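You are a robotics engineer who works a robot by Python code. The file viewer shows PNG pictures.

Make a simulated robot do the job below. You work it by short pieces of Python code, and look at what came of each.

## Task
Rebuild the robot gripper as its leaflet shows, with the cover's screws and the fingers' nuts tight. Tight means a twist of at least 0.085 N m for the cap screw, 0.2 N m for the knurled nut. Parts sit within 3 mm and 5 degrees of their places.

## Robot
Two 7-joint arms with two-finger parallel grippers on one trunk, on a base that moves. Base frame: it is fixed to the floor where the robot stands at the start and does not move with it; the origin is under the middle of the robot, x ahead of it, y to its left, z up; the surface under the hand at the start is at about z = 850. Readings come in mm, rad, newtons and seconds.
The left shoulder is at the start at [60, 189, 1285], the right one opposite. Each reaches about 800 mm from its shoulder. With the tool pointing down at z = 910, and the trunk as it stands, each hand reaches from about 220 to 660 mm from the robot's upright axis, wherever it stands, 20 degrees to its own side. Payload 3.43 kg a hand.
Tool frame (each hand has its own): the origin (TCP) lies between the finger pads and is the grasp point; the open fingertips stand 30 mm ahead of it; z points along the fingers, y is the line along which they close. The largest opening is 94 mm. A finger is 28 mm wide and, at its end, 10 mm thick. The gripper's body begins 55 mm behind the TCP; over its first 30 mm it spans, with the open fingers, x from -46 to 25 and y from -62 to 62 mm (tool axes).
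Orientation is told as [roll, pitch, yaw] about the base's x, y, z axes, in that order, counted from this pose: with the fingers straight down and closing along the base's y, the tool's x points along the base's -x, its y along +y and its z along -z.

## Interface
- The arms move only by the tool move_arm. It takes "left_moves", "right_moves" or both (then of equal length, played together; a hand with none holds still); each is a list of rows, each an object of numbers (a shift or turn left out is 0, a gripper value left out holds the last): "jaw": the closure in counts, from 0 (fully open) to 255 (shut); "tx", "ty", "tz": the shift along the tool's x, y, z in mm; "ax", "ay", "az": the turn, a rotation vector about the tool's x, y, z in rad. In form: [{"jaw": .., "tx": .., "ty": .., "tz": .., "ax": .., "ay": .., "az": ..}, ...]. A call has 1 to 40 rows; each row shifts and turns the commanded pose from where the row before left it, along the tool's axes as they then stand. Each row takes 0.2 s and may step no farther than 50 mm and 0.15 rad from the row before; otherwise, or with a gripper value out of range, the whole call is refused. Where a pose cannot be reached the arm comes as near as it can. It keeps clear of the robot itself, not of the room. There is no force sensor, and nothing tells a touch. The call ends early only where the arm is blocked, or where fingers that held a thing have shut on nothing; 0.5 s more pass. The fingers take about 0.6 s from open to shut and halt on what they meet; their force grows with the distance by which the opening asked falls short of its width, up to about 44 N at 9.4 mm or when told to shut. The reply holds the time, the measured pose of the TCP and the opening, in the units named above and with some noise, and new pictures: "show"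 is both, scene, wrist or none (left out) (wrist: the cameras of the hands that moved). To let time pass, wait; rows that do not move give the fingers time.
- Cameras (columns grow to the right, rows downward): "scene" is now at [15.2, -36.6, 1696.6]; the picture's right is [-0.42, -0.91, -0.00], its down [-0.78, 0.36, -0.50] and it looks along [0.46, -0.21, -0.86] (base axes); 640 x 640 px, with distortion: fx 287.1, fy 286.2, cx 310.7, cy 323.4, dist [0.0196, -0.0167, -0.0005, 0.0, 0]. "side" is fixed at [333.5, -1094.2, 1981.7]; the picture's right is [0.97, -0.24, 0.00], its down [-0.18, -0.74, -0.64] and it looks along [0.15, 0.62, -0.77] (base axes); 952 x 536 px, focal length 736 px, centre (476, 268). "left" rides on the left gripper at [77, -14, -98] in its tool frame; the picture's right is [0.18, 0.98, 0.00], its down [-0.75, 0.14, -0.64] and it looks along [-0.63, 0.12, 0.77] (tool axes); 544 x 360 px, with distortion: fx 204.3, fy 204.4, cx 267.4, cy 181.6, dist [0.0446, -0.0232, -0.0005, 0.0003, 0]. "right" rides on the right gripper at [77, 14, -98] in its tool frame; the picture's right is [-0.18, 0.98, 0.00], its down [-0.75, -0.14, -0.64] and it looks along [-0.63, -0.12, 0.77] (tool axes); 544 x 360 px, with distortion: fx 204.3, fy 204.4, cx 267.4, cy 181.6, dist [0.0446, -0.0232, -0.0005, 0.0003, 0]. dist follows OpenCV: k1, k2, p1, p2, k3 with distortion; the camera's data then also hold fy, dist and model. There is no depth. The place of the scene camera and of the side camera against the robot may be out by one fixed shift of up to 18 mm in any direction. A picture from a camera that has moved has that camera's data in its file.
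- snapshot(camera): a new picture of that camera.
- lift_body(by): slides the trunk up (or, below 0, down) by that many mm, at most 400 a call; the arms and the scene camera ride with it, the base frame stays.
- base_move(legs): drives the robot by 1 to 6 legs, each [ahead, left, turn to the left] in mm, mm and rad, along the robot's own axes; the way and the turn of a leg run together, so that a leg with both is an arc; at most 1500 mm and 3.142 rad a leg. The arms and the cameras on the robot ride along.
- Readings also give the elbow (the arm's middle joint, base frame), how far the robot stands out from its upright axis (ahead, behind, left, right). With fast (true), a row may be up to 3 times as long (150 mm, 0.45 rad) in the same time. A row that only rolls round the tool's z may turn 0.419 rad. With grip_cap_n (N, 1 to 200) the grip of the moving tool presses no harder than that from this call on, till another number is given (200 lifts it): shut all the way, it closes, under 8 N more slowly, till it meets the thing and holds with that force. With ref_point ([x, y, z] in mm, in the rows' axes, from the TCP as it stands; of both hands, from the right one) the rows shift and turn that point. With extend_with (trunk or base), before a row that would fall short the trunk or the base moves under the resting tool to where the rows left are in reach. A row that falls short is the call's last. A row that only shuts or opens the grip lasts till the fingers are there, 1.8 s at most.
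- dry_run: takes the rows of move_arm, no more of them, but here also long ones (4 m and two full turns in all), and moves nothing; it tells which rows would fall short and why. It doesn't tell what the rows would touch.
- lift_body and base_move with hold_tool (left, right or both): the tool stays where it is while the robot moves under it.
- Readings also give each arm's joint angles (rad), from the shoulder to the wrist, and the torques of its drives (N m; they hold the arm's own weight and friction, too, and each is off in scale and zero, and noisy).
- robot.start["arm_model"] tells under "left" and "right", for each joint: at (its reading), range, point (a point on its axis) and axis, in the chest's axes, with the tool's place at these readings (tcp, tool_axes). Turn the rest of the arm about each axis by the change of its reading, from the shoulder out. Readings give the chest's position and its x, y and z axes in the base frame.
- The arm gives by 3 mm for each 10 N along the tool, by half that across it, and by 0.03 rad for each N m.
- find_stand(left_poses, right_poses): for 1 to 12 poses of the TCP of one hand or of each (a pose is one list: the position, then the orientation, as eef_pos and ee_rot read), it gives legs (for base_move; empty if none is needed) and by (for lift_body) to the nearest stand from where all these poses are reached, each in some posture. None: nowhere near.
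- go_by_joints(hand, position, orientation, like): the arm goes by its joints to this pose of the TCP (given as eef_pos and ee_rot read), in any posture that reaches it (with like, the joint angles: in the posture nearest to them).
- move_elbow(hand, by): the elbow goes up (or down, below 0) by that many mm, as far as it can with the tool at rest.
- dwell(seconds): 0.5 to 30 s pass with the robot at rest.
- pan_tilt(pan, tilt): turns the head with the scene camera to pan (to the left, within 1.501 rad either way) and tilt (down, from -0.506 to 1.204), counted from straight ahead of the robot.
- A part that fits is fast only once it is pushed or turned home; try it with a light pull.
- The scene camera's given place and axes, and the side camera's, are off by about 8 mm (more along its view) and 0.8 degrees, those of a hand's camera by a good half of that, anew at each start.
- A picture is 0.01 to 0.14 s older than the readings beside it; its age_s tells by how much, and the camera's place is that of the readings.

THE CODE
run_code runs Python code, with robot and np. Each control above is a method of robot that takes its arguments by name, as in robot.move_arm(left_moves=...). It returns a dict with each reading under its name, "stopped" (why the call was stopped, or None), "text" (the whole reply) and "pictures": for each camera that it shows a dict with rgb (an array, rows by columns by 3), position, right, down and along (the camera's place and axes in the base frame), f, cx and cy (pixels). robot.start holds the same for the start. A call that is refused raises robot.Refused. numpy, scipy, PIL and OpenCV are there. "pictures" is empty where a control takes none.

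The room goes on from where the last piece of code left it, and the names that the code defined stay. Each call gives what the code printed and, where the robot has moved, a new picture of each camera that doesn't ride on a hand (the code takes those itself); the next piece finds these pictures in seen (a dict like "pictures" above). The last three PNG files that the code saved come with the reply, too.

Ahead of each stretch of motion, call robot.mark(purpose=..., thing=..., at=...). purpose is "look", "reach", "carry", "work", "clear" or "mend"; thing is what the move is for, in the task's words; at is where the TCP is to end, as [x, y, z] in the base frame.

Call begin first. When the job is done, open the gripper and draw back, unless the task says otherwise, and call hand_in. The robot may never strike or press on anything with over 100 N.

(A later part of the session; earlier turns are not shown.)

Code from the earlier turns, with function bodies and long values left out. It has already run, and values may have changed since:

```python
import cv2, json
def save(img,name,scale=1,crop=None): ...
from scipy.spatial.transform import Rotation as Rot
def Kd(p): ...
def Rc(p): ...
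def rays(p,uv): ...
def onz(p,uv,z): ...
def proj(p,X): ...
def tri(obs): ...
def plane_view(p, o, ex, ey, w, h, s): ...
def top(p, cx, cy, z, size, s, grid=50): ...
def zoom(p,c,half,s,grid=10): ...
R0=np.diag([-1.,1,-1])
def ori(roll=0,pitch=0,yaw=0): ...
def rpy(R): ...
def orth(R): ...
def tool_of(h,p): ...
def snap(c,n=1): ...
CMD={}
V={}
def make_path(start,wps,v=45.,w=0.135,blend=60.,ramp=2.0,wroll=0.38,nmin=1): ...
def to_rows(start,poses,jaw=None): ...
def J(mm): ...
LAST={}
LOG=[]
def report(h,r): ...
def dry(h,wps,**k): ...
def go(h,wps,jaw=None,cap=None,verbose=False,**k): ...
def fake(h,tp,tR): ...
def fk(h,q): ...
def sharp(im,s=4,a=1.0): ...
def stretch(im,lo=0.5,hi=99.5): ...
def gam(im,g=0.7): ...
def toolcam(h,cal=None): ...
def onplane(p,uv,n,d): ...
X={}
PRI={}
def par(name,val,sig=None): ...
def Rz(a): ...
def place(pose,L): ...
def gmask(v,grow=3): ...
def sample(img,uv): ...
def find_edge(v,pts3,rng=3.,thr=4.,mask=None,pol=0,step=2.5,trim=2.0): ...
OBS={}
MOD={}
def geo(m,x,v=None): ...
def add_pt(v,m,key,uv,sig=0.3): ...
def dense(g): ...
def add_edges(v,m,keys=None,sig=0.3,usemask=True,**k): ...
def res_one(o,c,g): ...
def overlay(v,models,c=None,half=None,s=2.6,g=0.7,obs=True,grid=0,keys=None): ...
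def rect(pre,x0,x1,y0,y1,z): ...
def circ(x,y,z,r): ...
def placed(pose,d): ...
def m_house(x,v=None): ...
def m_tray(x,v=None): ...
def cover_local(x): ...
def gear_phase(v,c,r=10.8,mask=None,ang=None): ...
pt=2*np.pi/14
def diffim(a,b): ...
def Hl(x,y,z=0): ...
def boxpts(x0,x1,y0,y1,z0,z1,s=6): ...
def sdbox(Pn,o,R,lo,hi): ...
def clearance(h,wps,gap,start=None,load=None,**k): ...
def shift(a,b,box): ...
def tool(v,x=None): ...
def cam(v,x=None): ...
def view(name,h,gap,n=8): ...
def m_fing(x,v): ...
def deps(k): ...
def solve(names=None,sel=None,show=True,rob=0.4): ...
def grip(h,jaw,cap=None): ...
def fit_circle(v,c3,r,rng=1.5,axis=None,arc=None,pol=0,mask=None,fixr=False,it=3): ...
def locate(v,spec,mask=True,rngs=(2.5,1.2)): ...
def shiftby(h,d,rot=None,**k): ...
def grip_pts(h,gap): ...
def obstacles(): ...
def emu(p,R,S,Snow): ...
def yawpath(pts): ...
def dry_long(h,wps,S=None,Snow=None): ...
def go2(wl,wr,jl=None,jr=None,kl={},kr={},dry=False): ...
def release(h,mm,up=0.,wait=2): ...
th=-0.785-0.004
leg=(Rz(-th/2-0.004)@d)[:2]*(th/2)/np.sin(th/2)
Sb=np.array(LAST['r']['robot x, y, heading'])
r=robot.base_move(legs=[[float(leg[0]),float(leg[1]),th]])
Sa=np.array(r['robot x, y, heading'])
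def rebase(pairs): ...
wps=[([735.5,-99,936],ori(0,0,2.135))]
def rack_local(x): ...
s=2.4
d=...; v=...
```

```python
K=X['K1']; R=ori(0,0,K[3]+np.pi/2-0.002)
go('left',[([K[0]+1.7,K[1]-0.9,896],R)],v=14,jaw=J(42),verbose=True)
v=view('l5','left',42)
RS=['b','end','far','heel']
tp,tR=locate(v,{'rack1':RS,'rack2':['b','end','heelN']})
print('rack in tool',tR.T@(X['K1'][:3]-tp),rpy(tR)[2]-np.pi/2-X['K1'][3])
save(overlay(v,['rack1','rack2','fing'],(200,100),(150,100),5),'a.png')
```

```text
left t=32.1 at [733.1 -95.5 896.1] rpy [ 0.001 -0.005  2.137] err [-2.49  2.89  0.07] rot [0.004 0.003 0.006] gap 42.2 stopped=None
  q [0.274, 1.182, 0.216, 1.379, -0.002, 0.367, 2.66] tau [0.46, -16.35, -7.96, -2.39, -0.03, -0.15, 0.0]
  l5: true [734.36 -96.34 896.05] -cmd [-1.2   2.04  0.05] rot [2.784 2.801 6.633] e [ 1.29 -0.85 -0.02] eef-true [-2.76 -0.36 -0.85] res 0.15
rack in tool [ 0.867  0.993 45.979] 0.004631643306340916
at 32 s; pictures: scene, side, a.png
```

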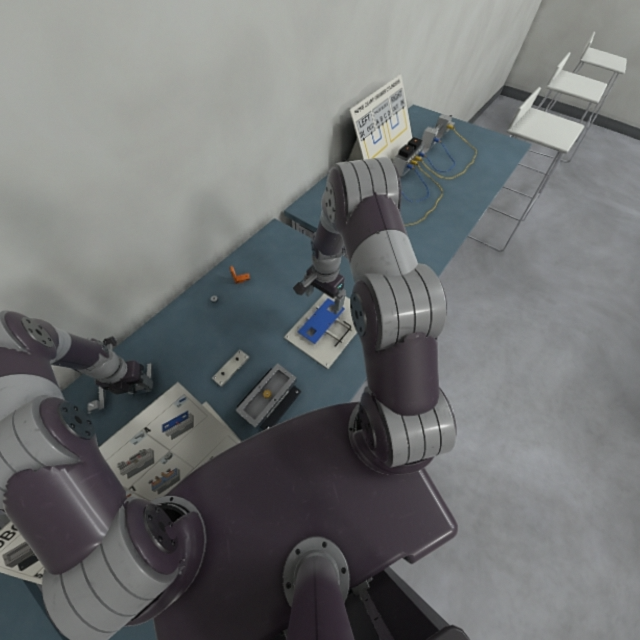

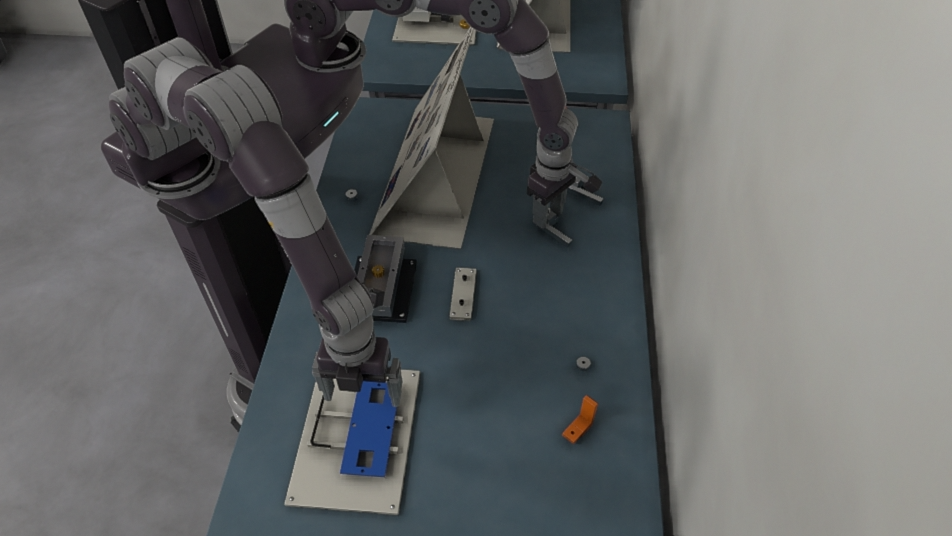

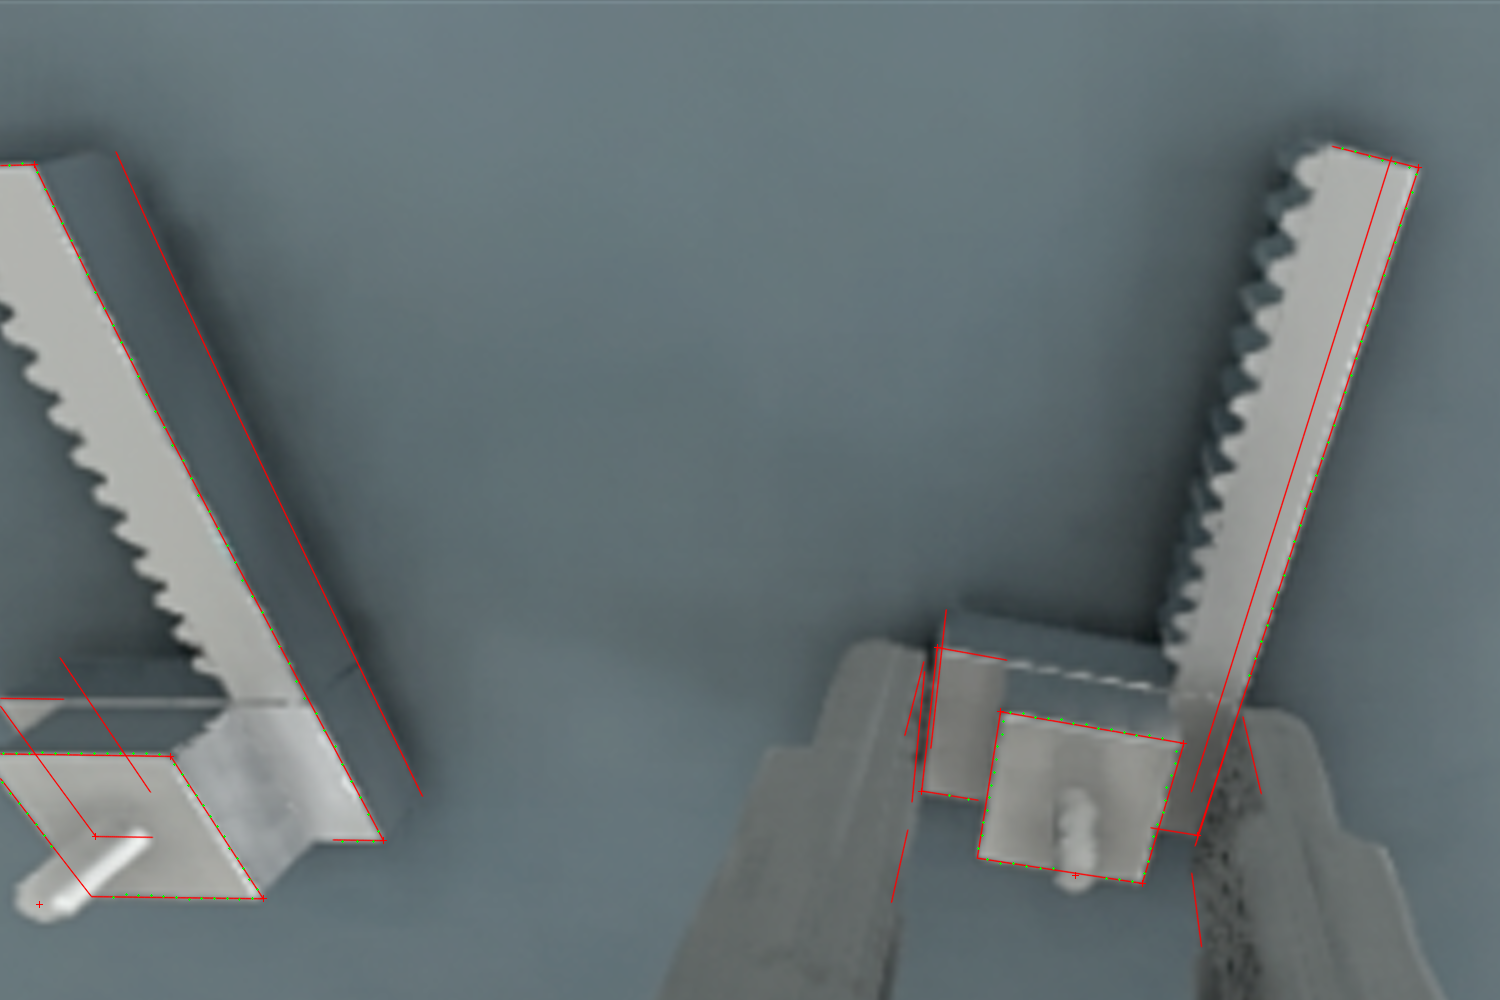

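```python
def held_model(name,local,dims,v,pose,sig=(2,1.5,0.4,.006,.006,.02)):
    tp,tR=tool(v); Rb=tR.T@Rz(pose[3]); par(name,list(tR.T@(pose[:3]-tp))+[0,0,0],sig)
    def hp(x,v):
        tp,tR=tool(v,x); return tp+tR@x[name][:3],tR@cv2.Rodrigues(x[name][3:6])[0]@Rb
    def f(x,v):
        p,R=hp(x,v); return {k:np.asarray(g,float)@R.T+p for k,g in local(x).items()}
    MOD[name]=(f,[name]+dims,True); HP[name]=hp; HB[name]=Rb
HP={};HB={}
def in_house(name,v):
    p,R=HP[name](X,v); Q=Rz(X['H'][3]); return Q.T@(p-X['H'][:3]),Rot.from_matrix(Q.T@R).as_euler('ZYX')[::-1]
def tool_for(name,p,yaw):
    Rt=cv2.Rodrigues(X[name][3:6])[0]@HB[name]; tR=Rz(yaw)@Rt.T; return np.array(p)-tR@X[name][:3],tR
gp=grip('left',255,40)
v=view('l6','left',gp); locate(v,{'rack2':['b','end','heelN']})
held_model('hk1',rack_local,['Kd'],v,X['K1'])
for rg in [2.5,1.2]:
    add_edges(v,'hk1',['bR','bL','back','end'],rng=rg); solve(['hk1'],show=rg<2)
save(overlay(v,['hk1'],(260,110),(70,90),5),'b.png')
YH=X['H'][3]; tp,R=tool_for('hk1',Hl(0,59.3,6),YH); p0=CMD['left'][0]
wps=[([p0[0]-10,p0[1]-8,965],CMD['left'][1]),([545,-240,1000],ori(0,0,1.7)),(Hl(25,25,88),R),(tp+[0,0,22],R,25),(tp,R,8)]
kw=dict(v=42,blend=[40,80,40,10]); cl=clearance('left',wps,gp,**kw); txt=dry('left',wps,**kw); print(cl,txt)
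if 20<gp<25 and cl['leaflet']>15 and 'every' in txt:
    robot.mark(purpose='carry',thing='first rack',at=Hl(0,59.5,33).tolist())
    go('left',wps,verbose=True,**kw)
    v=view('l7','left',gp)
    save(overlay(v,['hk1','house'],obs=False),'a.png')
```

```text
left t=32.7 at [733.4 -96.3 897.3] rpy [ 0.001 -0.004  2.137] err [-2.14  2.1   1.29] rot [0.002 0.003 0.005] gap 23.2 stopped=None
  l6: true [734.4  -96.74 896.28] -cmd [-1.16  1.64  0.28] rot [1.651 2.971 4.683] e [ 0.97 -0.46 -1.  ] eef-true [-1.   -0.86 -0.68] res 0.11
hk1 [ 0.2398  0.1015 46.2349 -0.0002 -0.0033  0.0047] +- [0.146 0.335 0.239 0.006 0.005 0.005]
median |res| {'l6': 0.12}
bad []
{'housing': 22.2, 'tray': 211.8, 'leaflet': 33.2, 'table': 19.8, 'leafback': 86.2, 'wall': 80.2} every row is in reach
left t=37.5 at [ 383.1 -135.7  965.7] rpy [0.003 0.001 1.262] err [-2.75  1.65 -0.21] rot [0.    0.001 0.   ] gap 23.2 stopped=None
  q [-0.651, 0.616, 0.572, 2.053, -0.024, -0.103, 2.733] tau [0.43, -12.0, -6.2, -0.14, 0.01, -0.11, -0.01]
at 38 s; pictures: scene, side, b.png, a.png
```

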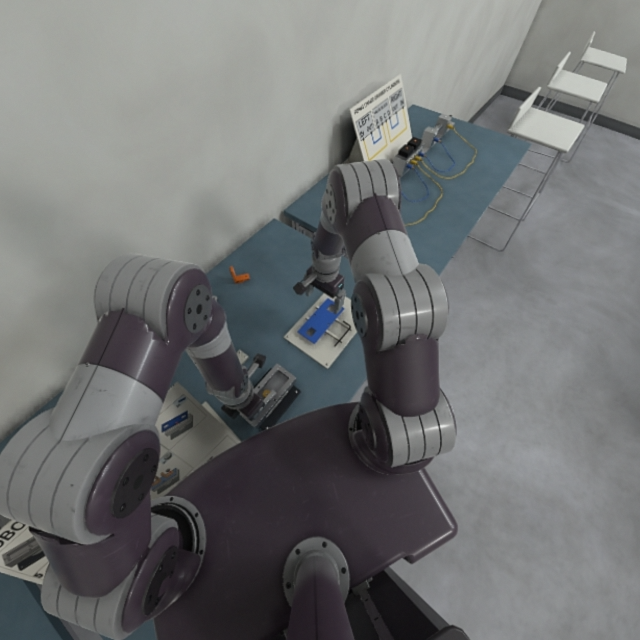

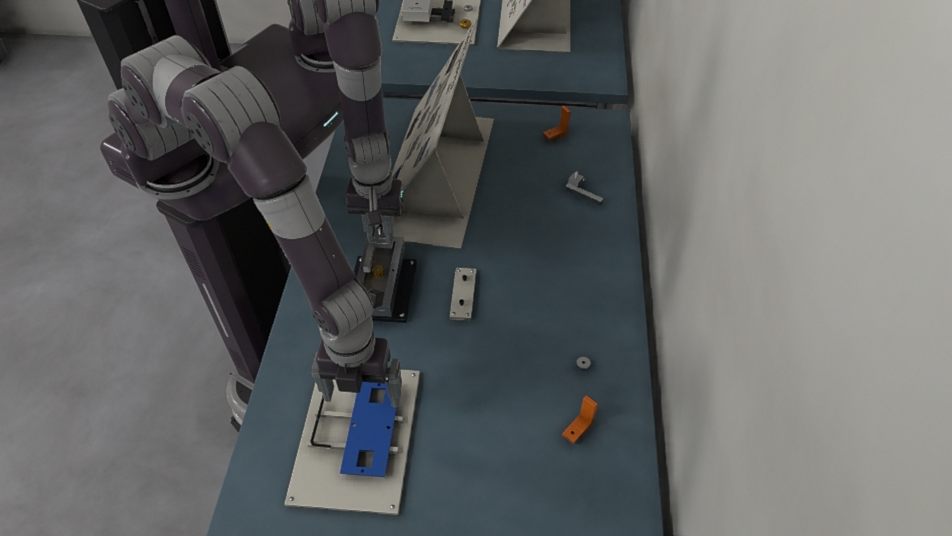

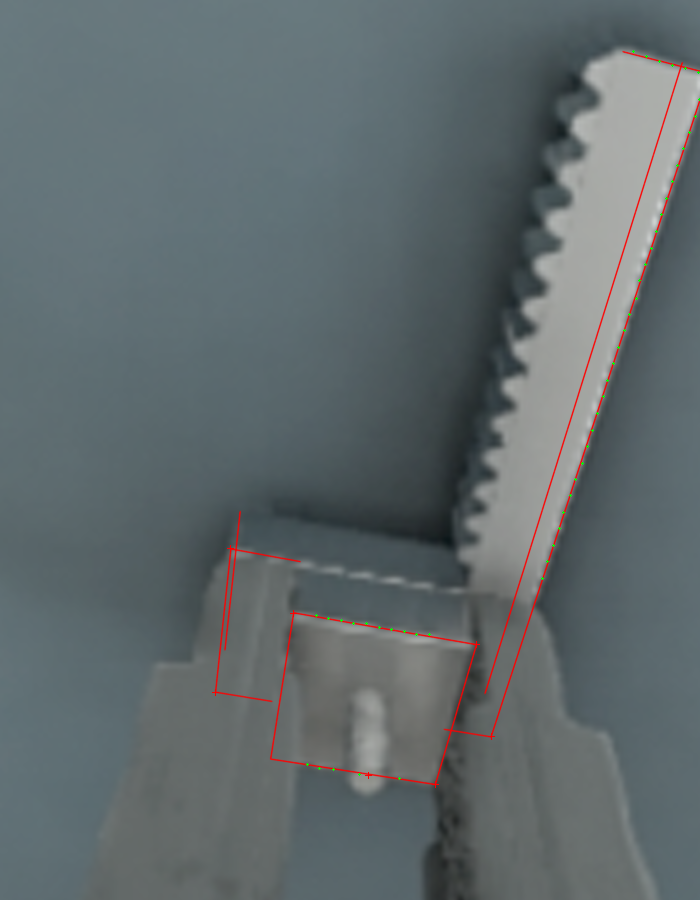

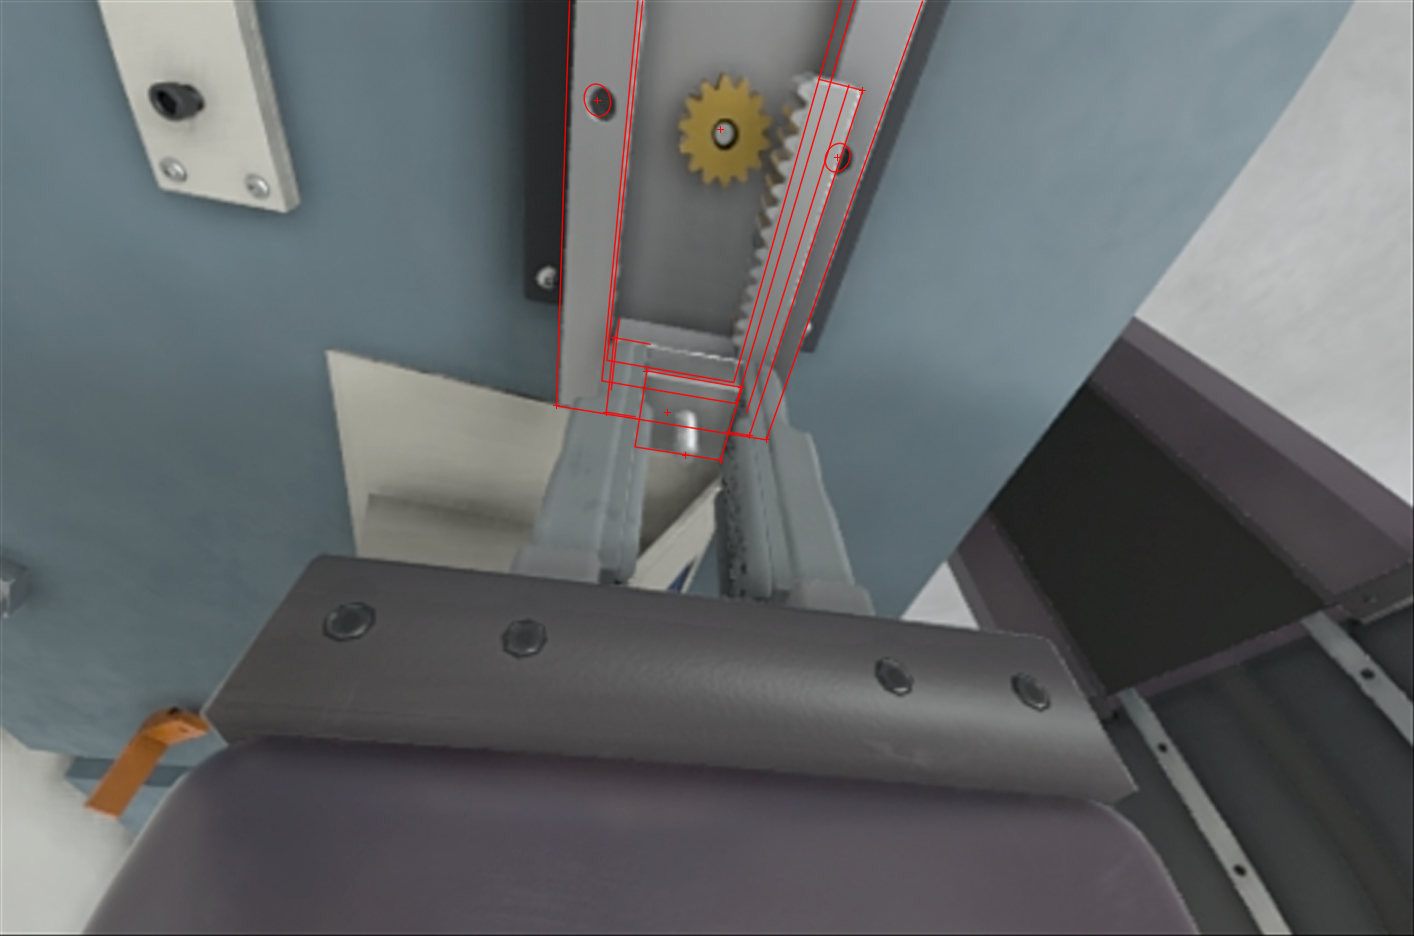

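```python
def m_house(x,v=None):
    W,L,w,l,hs,hr,dy,dz,fz,pz=x['Hd']
    d={**rect('o',-W,W,-L,L,0),**rect('i',-w,w,-l,l,0),**rect('f',-w,w,-l,l,fz),'hN':circ(-hs,0,0,hr),'hF':circ(hs,0,0,hr),'bore':circ(0,0,pz,3.15),
       'pN':[-hs,0,0],'pF':[hs,0,0],'cRN':[-W,-L,0],'cRF':[W,-L,0],'cLF':[W,L,0],'cLN':[-W,L,0],'dR':[0,-dy,dz],'dL':[0,dy,dz],'pin':[0,0,pz]}
    return placed(x['H'],d)
MOD['house']=(m_house,['H','Hd']); X['Hd'][9]=-1.2; PRI['Hd'][0][9]=-1.2; PRI['Hd'][1][9]=0.3; X['Hd'][6]=PRI['Hd'][0][6]=79
def hull_mask(v,groups,grow=2,base=None):
    m=np.zeros(V[v]['rgb'].shape[:2],np.uint8); c=cam(v)
    for g in groups:
        uv=proj(c,g); uv=uv[uv[:,0]>-900]
        if len(uv)>2: cv2.fillConvexPoly(m,cv2.convexHull(np.round(uv).astype(np.int32)),1)
    m=cv2.dilate(m,np.ones((2*grow+1,)*2,np.uint8))
    return m|(gmask(v) if base is None else base)
RACKB=[boxpts(-21.7,-9,-74,-12,0,12,12),boxpts(-21.7,21.7,-12,12,0,12,12),boxpts(-12,12,-12,12,12,27,12),boxpts(-3,3,-3,3,27,43,16)]
def held_mask(name,v,boxes,base=None):
    p,R=HP[name](X,v); return hull_mask(v,[b@R.T+p for b in boxes],base=base)
def refit_held(name,v,keys,sig=None,show=True):
    for k in [k for k in OBS if k[1]==name]: del OBS[k]
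    if sig is not None: par(name,X[name],sig)
    for rg in [2.5,1.2]:
        add_edges(v,name,keys,rng=rg); solve([name],show=False)
    if show: print('  held',X[name][:3],X[name][3:]*1000)
for v in ['l5','l6']: add_edges(v,'rack2',['lowback'],rng=1.5)
refit_held('hk1','l7',['bR','end'],[.3,.1,.1,.002,.03,.002])
for rg in [3,1.2]:
    mk=held_mask('hk1','l7',RACKB)
    add_edges('l7','house',['oN','oF','iF','iN','hF','oL'],rng=rg,usemask=mk); add_edges('l7','house',['bore'],rng=min(rg,2),pol=1 if True else 0,usemask=mk)
    if rg>2: OBS.pop(('l7','house','bore'),None)
    solve(show=rg<2 and ['left','Kd','H','e_l7','e_l5','e_l4','hk1'])
print(in_house('hk1','l7'))
p,R=HP['hk1'](X,'l7'); ys=np.linspace(-72,-16,300); q=sample(V['l5']['rgbf'],proj(cam('l5'),place(X['K1'],np.c_[0*ys-11,ys,0*ys+12.2]))).mean(1); q-=q.mean()
ps=np.linspace(4.3,5.1,81); F=np.array([(q*np.exp(2j*np.pi*(ys+60)/a)).sum() for a in ps]); i=abs(F).argmax(); print('pitch',ps[i],'tooth at y=-60+',np.angle(F[i])/2/np.pi*ps[i])
ph,_=gear_phase('l7',Hl(0,0,-1.2)); print('pinion tooth angle rel housing x',(ph-X['H'][3]+pt/2)%pt-pt/2,pt/2)
save(overlay('l7',['hk1','house'],(280,90),(80,90),6,keys=['o','i','h','bore','back','end','bR']),'a.png')
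save(np.hstack([zoom(gam(V[v]['rgb']),(285,100),(55,85),6) for v in ['l6','l7']]),'b.png')
```

```text
held [ 0.518  0.102 46.222] [-0.174 -0.281  4.36 ]
H [ 366.8536 -193.6514  913.715    -0.3155] +- [0.24  0.214 0.513 0.001]
Kd [21.8355 11.9762 74.3268 12.8102 12.0949 12.0356 27.0032 42.9489 12.4   ] +- [0.124 0.16  0.231 0.162 0.064 0.067 0.215 0.768 1.   ]
e_l4 [-0.3105 -0.4738  0.3344  0.      0.0002 -0.0004] +- [0.342 0.334 0.345 0.001 0.001 0.001]
e_l5 [ 0.5273 -0.4869  0.3441 -0.0002 -0.0002  0.0006] +- [0.33  0.326 0.304 0.001 0.001 0.001]
e_l7 [ 0.33   -0.6483  0.6493 -0.0004  0.0001  0.0007] +- [0.301 0.311 0.411 0.001 0.001 0.001]
hk1 [ 0.435   0.1017 46.2253 -0.0002 -0.0002  0.0045] +- [0.244 0.1   0.099 0.002 0.011 0.002]
left [ 1.2315  0.7444 -0.0525 -0.0053  0.0021 -0.0068] +- [0.391 0.286 0.501 0.001 0.002 0.002]
median |res| {'right0': 0.11, 'r2': 0.12, 'side0': 0.15, 'left0': 0.15, 'lf1': 0.15, 'r4': 0.15, 'r3': 0.11, 'side3': 0.16, 'r5': 0.17, 'r7': 0.11, 'r8': 0.13, 'r9': 0.13, 'r10': 0.15, 'l4': 0.15, 'l3': 0.2, 'r12': 0.11, 'r11': 0.1, 'l5': 0.12, 'l6': 0.1, 'l7': 0.18}
bad [(('right0', 'cover', 'hR'), -0.58), (('side0', 'cover', 'hL'), -0.15), (('left0', 'house', 'fR'), 0.54), (('r5', 'house', 'iR'), -0.53), (('l4', 'rack1', 'cB1'), -0.6), (('l4', 'rack1', 'cB2'), -0.55), (('l4', 'rack2', 'cEnd'), -0.7), (('l4', 'rack2', 'cB2'), -0.71), (('r2', 'rack1', 'cHeel'), 0.52), (('l4', 'fing', 'tipp'), -0.56), (('r11', 'house', 'iN'), -0.58)]
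(array([-2.231, 59.186,  6.409]), array([-0.004,  0.001,  0.   ]))
pitch 4.55 tooth at y=-60+ 1.66499993369043
pinion tooth angle rel housing x 0.012288973099476408 0.2243994752564138
at 38 s; pictures: a.png, b.png
```

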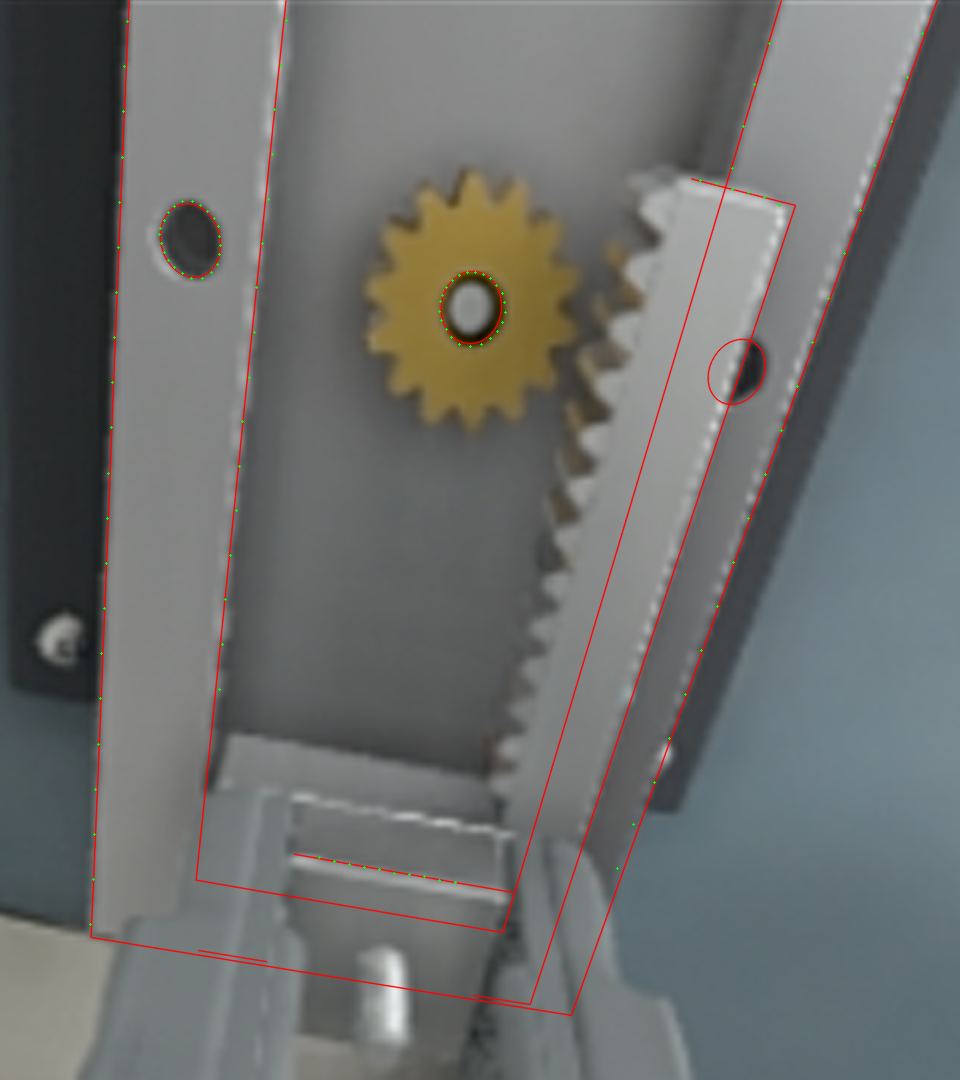

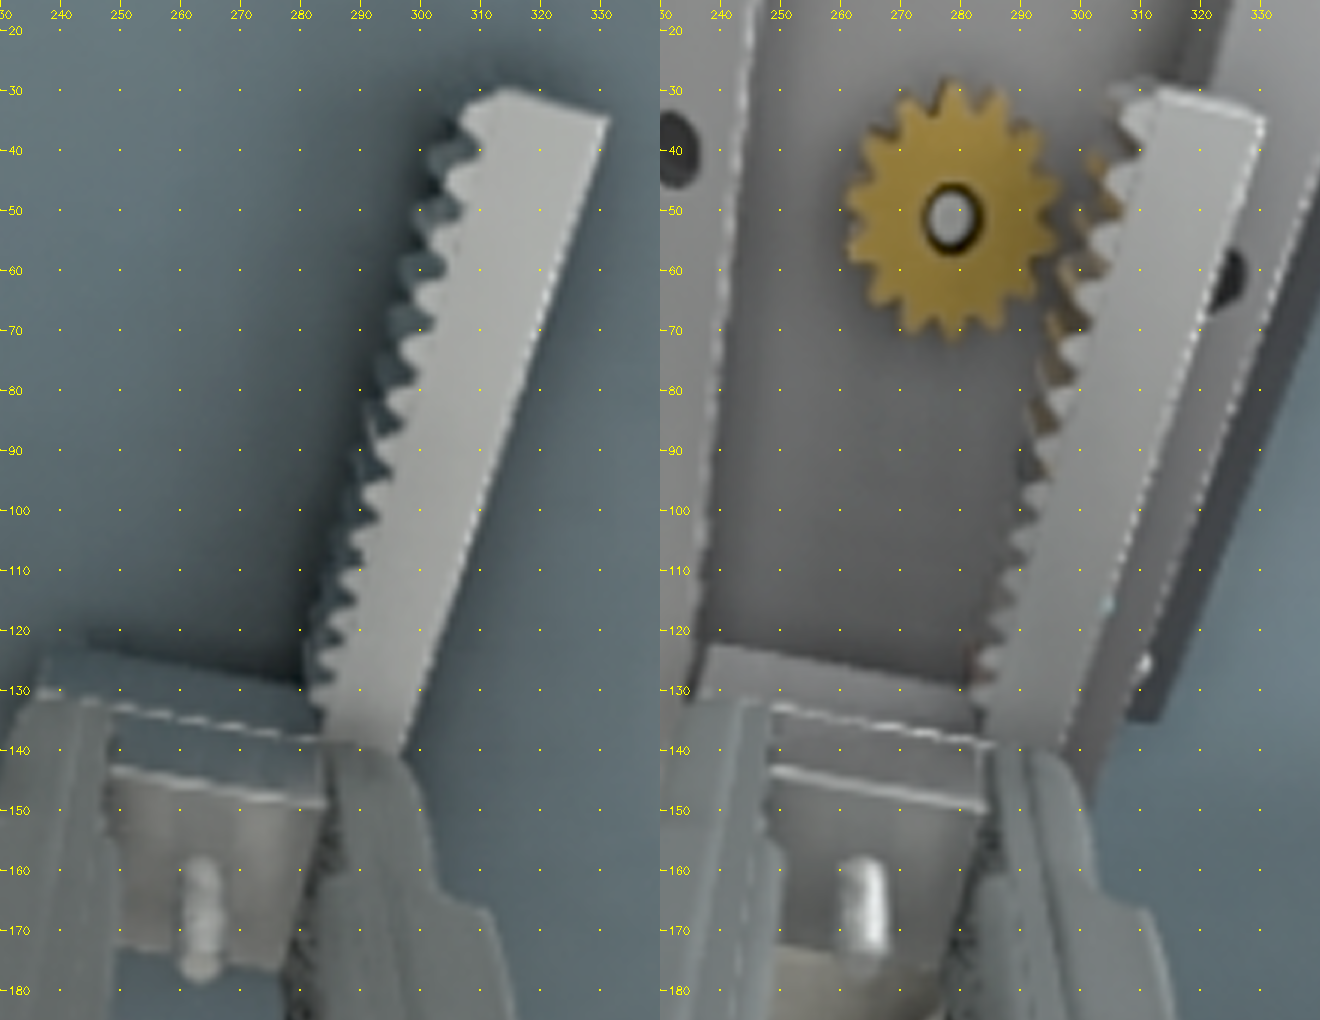

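```python
def square_held(name,v,keys,pose,local,dims,rel=-np.pi/2):
    """part clamped flat between the pads: centred and square in the tool"""
    held_model(name,local,dims,v,pose); Rb0=R0.T@Rz(rel); tilt=Rot.from_matrix(HB[name]@Rb0.T).as_rotvec()[1]
    HB[name][:]=Rb0; par(name,[X[name][0],0,X[name][2],0,tilt,0],[2,0.1,0.3,0.003,0.004,0.002])
    for rg in [2.5,1.2]:
        add_edges(v,name,keys,rng=rg); solve([name],show=False)
for k in [k for k in OBS if k[1]=='hk1']: del OBS[k]
for k in [k for k in OBS if OBS[k]['t']=='p' and k[0]=='l4']: del OBS[k]
square_held('hk1','l6',['bL','back','end'],X['K1'],rack_local,['Kd'])
solve(show=['left','Kd','H','e_l7','hk1'])
q,a=in_house('hk1','l7'); print(q,a)
def align(h,name,v,target,yaw,gain=1.,level=True,**k):
    p,R=HP[name](X,v); tp,tR=tool(v); rv=Rot.from_matrix(Rz(X['H'][3]+yaw)@R.T).as_rotvec()
    if not level: rv[:2]=0
    Q=Rot.from_rotvec(rv*gain).as_matrix(); new=Hl(*target)+Q@(tp-p); d=new-tp; d[:2]*=gain
    return shiftby(h,d,rv*gain,**k)
HK=['oN','oF','iF','iN','hF','hN','oL','oR','bore']
def look_rack(name,hn):
    v=view(name,'left',LAST['r']['left_finger_gap']); locate(v,{'house':[k for k in HK if k!='bore']},mask=held_mask(hn,v,RACKB),rngs=(2.5,))
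    mk=held_mask(hn,v,RACKB); add_edges(v,'house',['bore'],rng=1.5,usemask=mk); locate(v,{'house':[k for k in HK if k!='bore']},mask=mk,rngs=(1.2,))
    q,a=in_house(hn,v); print('  rack in housing',q,a*1000); return v,q,a
align('left','hk1','l7',[0,59.3,2],0,v=2,verbose=True)
v,q,a=look_rack('l8','hk1')
save(overlay(v,['hk1','house'],(280,90),(80,90),6,keys=['o','i','h','bore','back','end','bR']),'a.png')
```

```text
H [ 366.8709 -193.6676  913.6455   -0.3155] +- [0.237 0.215 0.504 0.001]
Kd [21.8401 11.9747 74.2128 12.8128 12.0898 12.0318 26.9888 43.1024 12.4   ] +- [0.122 0.173 0.255 0.162 0.065 0.066 0.215 1.142 1.   ]
e_l7 [ 0.3049 -0.5634  0.7272 -0.0004  0.0002  0.0005] +- [0.286 0.317 0.411 0.001 0.001 0.001]
hk1 [ 0.2889  0.0276 46.4761  0.0002  0.0041  0.0006] +- [0.314 0.093 0.248 0.003 0.004 0.002]
left [ 1.3376  0.6646  0.0877 -0.0052  0.002  -0.0077] +- [0.402 0.263 0.486 0.001 0.002 0.002]
median |res| {'right0': 0.11, 'r2': 0.12, 'side0': 0.14, 'left0': 0.16, 'lf1': 0.1, 'r4': 0.15, 'r3': 0.11, 'side3': 0.16, 'r5': 0.17, 'r7': 0.11, 'r8': 0.12, 'r9': 0.13, 'r10': 0.15, 'l3': 0.22, 'l4': 0.14, 'r12': 0.12, 'r11': 0.1, 'l5': 0.12, 'l6': 0.1, 'l7': 0.19}
bad [(('right0', 'cover', 'hR'), -0.57), (('side0', 'cover', 'hL'), -0.14), (('left0', 'house', 'fR'), 0.55), (('r5', 'house', 'iR'), -0.53), (('r2', 'rack1', 'cHeel'), 0.51), (('r11', 'house', 'iN'), -0.58)]
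[-2.231 59.415  6.305] [-0.005  0.002  0.007]
Traceback (most recent call last):
  File "code37", line 23, in <module>
    align('left','hk1','l7',[0,59.3,2],0,v=2,verbose=True)
    ~~~~~^^^^^^^^^^^^^^^^^^^^^^^^^^^^^^^^^^^^^^^^^^^^^^^^^
TypeError: align() got multiple values for argument 'v'
at 38 s; pictures: none, as the robot has not moved
```

```python
def align(h,name,vw,target,yaw,gain=1.,level=True,**k):
    p,R=HP[name](X,vw); tp,tR=tool(vw); rv=Rot.from_matrix(Rz(X['H'][3]+yaw)@R.T).as_rotvec()
    if not level: rv[:2]=0
    Q=Rot.from_rotvec(rv*gain).as_matrix(); new=Hl(*target)+Q@(tp-p); d=new-tp; d[:2]*=gain
    return shiftby(h,d,rv*gain,**k)
align('left','hk1','l7',[0,59.3,2],0,v=2,verbose=True)
v,q,a=look_rack('l8','hk1')
save(overlay(v,['hk1','house'],(280,90),(80,90),6,keys=['o','i','h','bore','back','end','bR']),'a.png')
```

```text
left t=38.5 at [ 385.6 -135.8  964. ] rpy [ 0.005 -0.004  1.26 ] err [-2.14  2.51  2.37] rot [0.001 0.006 0.005] gap 23.2 stopped=None
  q [-0.644, 0.63, 0.572, 2.04, -0.023, -0.099, 2.724] tau [0.58, -11.58, -6.06, -0.31, 0.04, -0.18, -0.04]
  l8: true [ 385.26 -136.96  963.51] -cmd [-2.52  1.34  1.9 ] rot [0.886 6.114 5.173] e [-0.38 -1.17 -0.47] eef-true [-0.86 -0.94  0.49] res 0.18
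  l8: true [ 385.17 -137.16  963.51] -cmd [-2.6   1.14  1.9 ] rot [0.762 6.071 5.764] e [-0.46 -1.37 -0.46] eef-true [-0.77 -0.74  0.49] res 0.16
  rack in housing [-0.401 59.273  3.389] [-0.524  4.943  4.908]
at 38 s; pictures: scene, side, a.png
```

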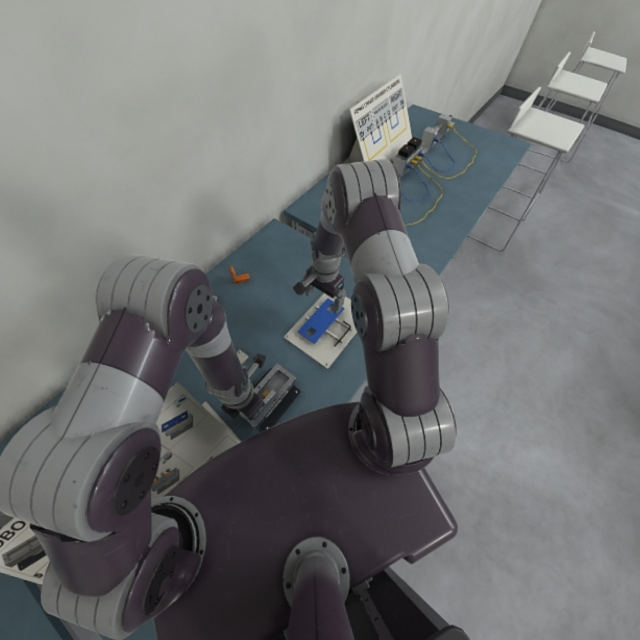

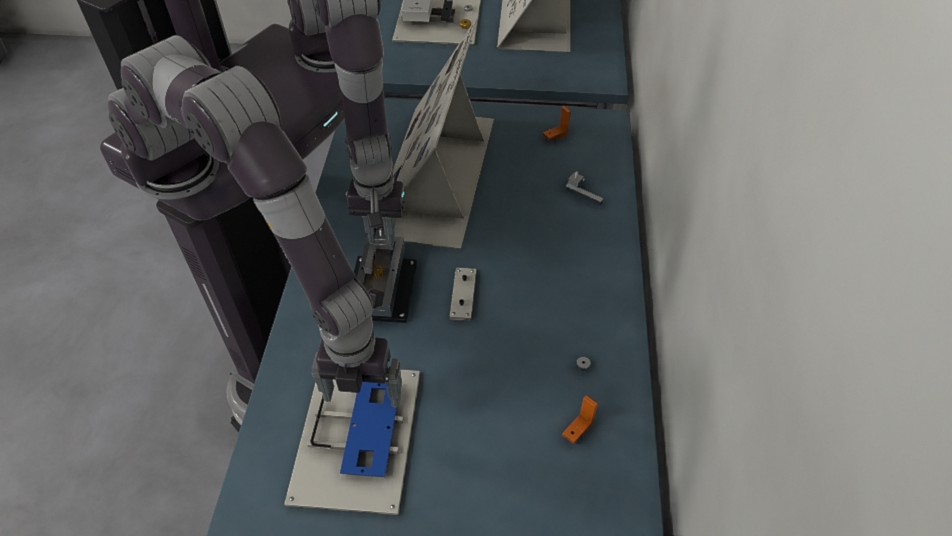

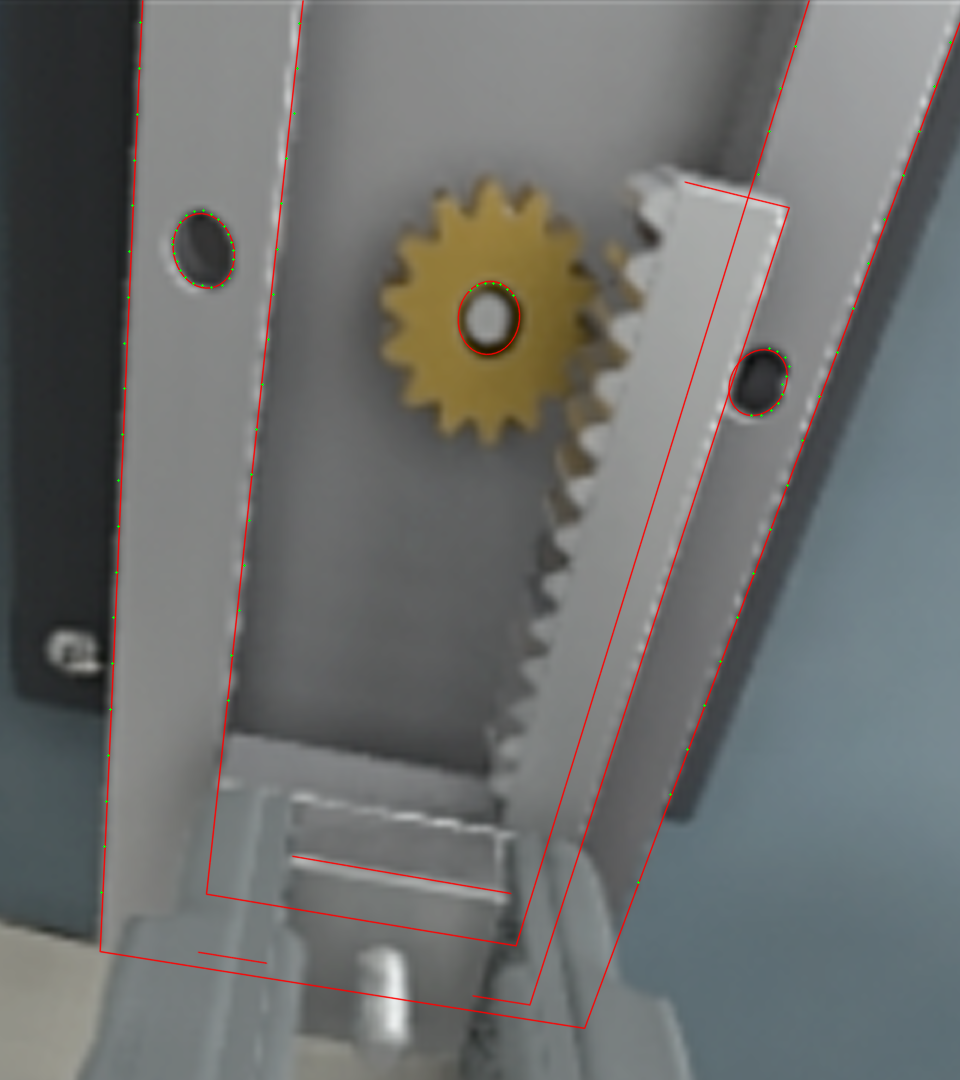

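```python
def hshift(h,d,yaw=0,**k): return shiftby(h,Rz(X['H'][3])@np.array(d,float),[0,0,yaw],**k)
def force(h,i=-1,j=-2):
    L=[l for l in LOG if l[0]==h]; a,b=L[i],L[j]; p,R,pts,ax=fk(h,a[4]); Jm=np.array([np.r_[np.cross(w,p-c)/1000,w] for c,w in zip(pts,ax)])
    W=np.diag(1/np.array([.3,.4,.3,.2,.1,.1,.04])); dt=np.array(a[5])-b[5]
    A=np.vstack([W@Jm,np.diag([0,0,0,3,3,1.])]); f=-np.linalg.lstsq(A,np.r_[W@dt,np.zeros(6)],rcond=None)[0]
    Q=Rz(LAST['r']['robot x, y, heading'][2]-X['H'][3]); print('  force on hand (housing axes)',(Q@f[:3]).round(1),'Tz',round(f[5],3)); return Q@f[:3]
hshift('left',[0.45,0,-6.5],v=2.5,verbose=True); force('left')
v,q,a=look_rack('l9','hk1')
save(overlay(v,['hk1','house'],(280,90),(80,90),6,keys=['o','i','h','bore','back','end','bR']),'a.png')
```

```text
left t=39.6 at [ 385.5 -136.7  959.3] rpy [0.004 0.005 1.261] err [-2.67  1.73  4.2 ] rot [-0.007  0.008  0.006] gap 23.2 stopped=None
  q [-0.641, 0.646, 0.579, 2.03, -0.049, -0.119, 2.749] tau [0.29, -9.92, -5.99, -0.74, 0.33, -0.22, -0.14]
  force on hand (housing axes) [-0.7  1.4  5.7] Tz 0.056
  l9: true [ 385.68 -137.25  958.55] -cmd [-2.53  1.19  3.45] rot [-7.045  7.542  6.179] e [ 0.14 -0.54 -0.75] eef-true [-0.98 -0.95  1.05] res 0.14
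  l9: true [ 385.67 -137.38  958.59] -cmd [-2.54  1.06  3.49] rot [-7.103  7.679  6.134] e [ 0.13 -0.68 -0.71] eef-true [-0.97 -0.82  1.01] res 0.21
  rack in housing [ 0.181 58.843 -1.526] [-8.501  4.049  5.266]
at 40 s; pictures: scene, side, a.png
```

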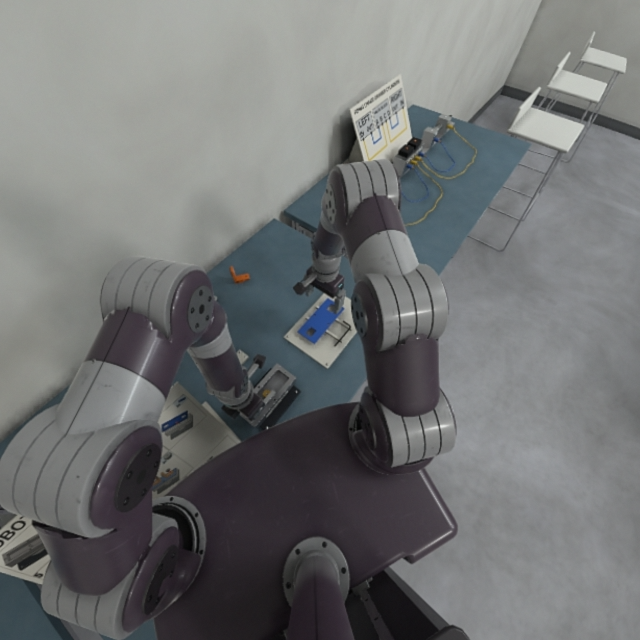

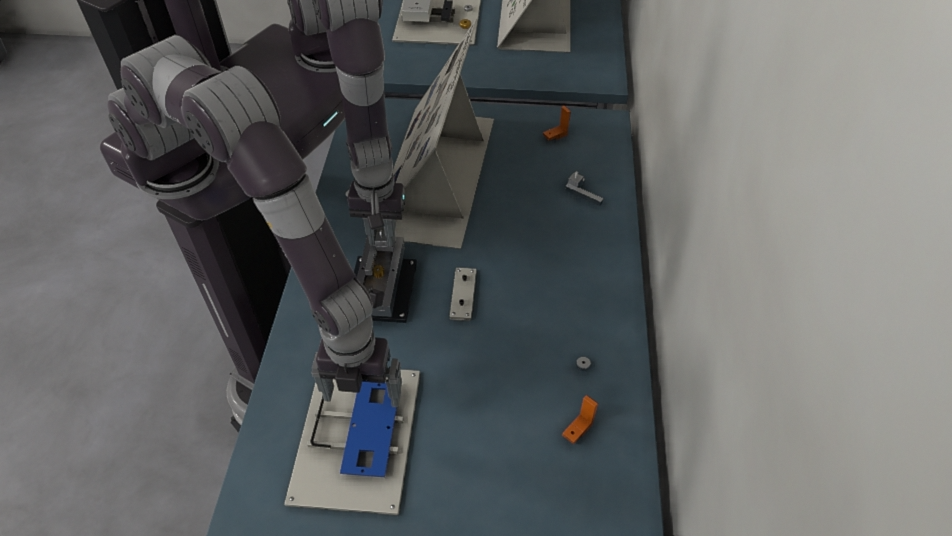

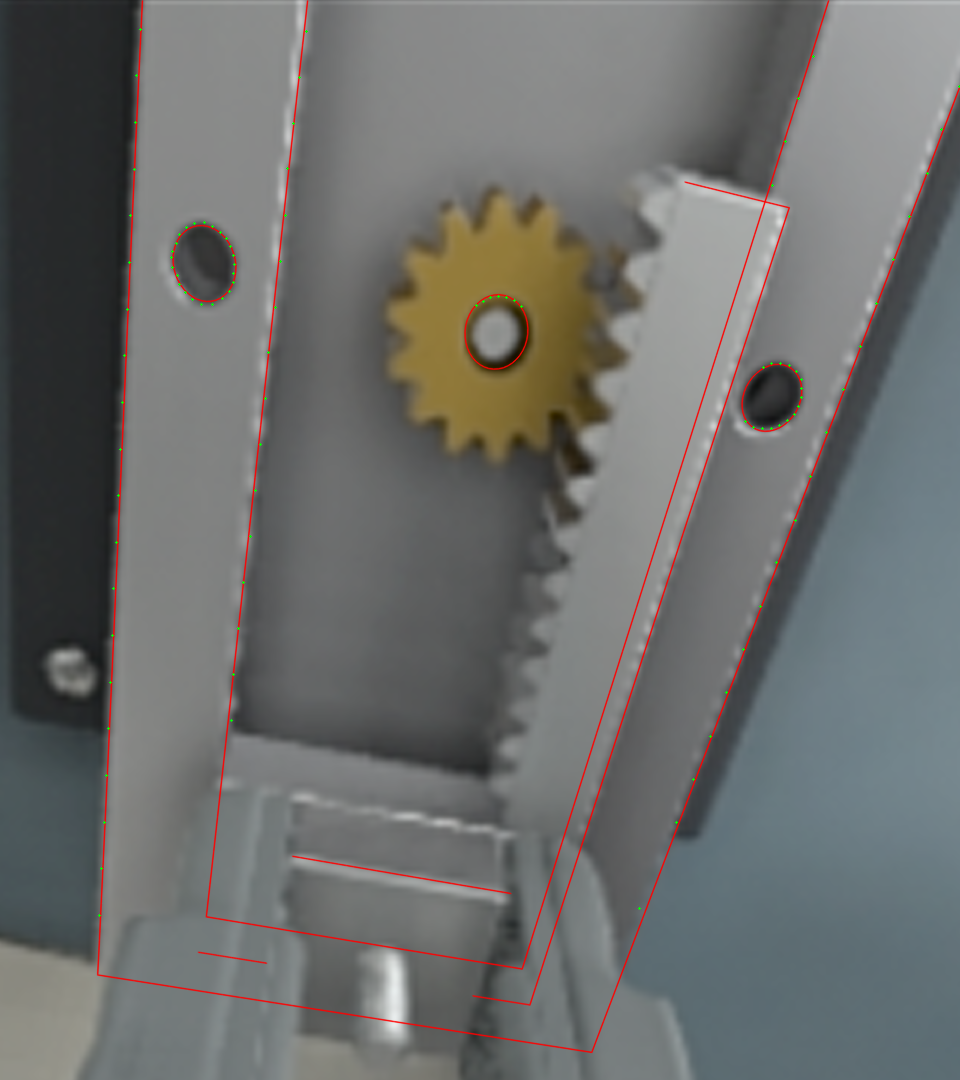

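```python
hshift('left',[-0.2,0.9,0.6],yaw=-0.016,v=1,verbose=True); force('left',-1,-3)
v,q,a=look_rack('l10','hk1')
save(overlay(v,['hk1','house'],(280,90),(80,90),6,keys=['o','h','bore'],obs=False),'a.png')
```

```text
left t=40.7 at [ 385.6 -135.5  956.7] rpy [ 0.003 -0.007  1.246] err [-2.72  2.05  1.  ] rot [0.004 0.003 0.007] gap 23.2 stopped=None
  q [-0.646, 0.651, 0.581, 2.021, 0.012, -0.106, 2.677] tau [-0.11, -11.83, -5.58, 0.55, -0.08, 0.19, -0.38]
  force on hand (housing axes) [ 1.6 -1.3 -2.9] Tz 0.313
  l10: true [ 385.86 -136.92  956.86] -cmd [-2.44  0.6   1.15] rot [3.479 3.344 7.953] e [ 0.28 -1.45  0.15] eef-true [-0.16 -1.98 -0.66] res 0.13
  l10: true [ 385.86 -137.07  956.76] -cmd [-2.43  0.45  1.06] rot [3.448 3.387 8.273] e [ 0.28 -1.6   0.05] eef-true [-0.16 -1.83 -0.56] res 0.16
  rack in housing [ 0.304 59.726 -3.361] [ 2.796  3.251 -8.579]
at 41 s; pictures: scene, side, a.png
```

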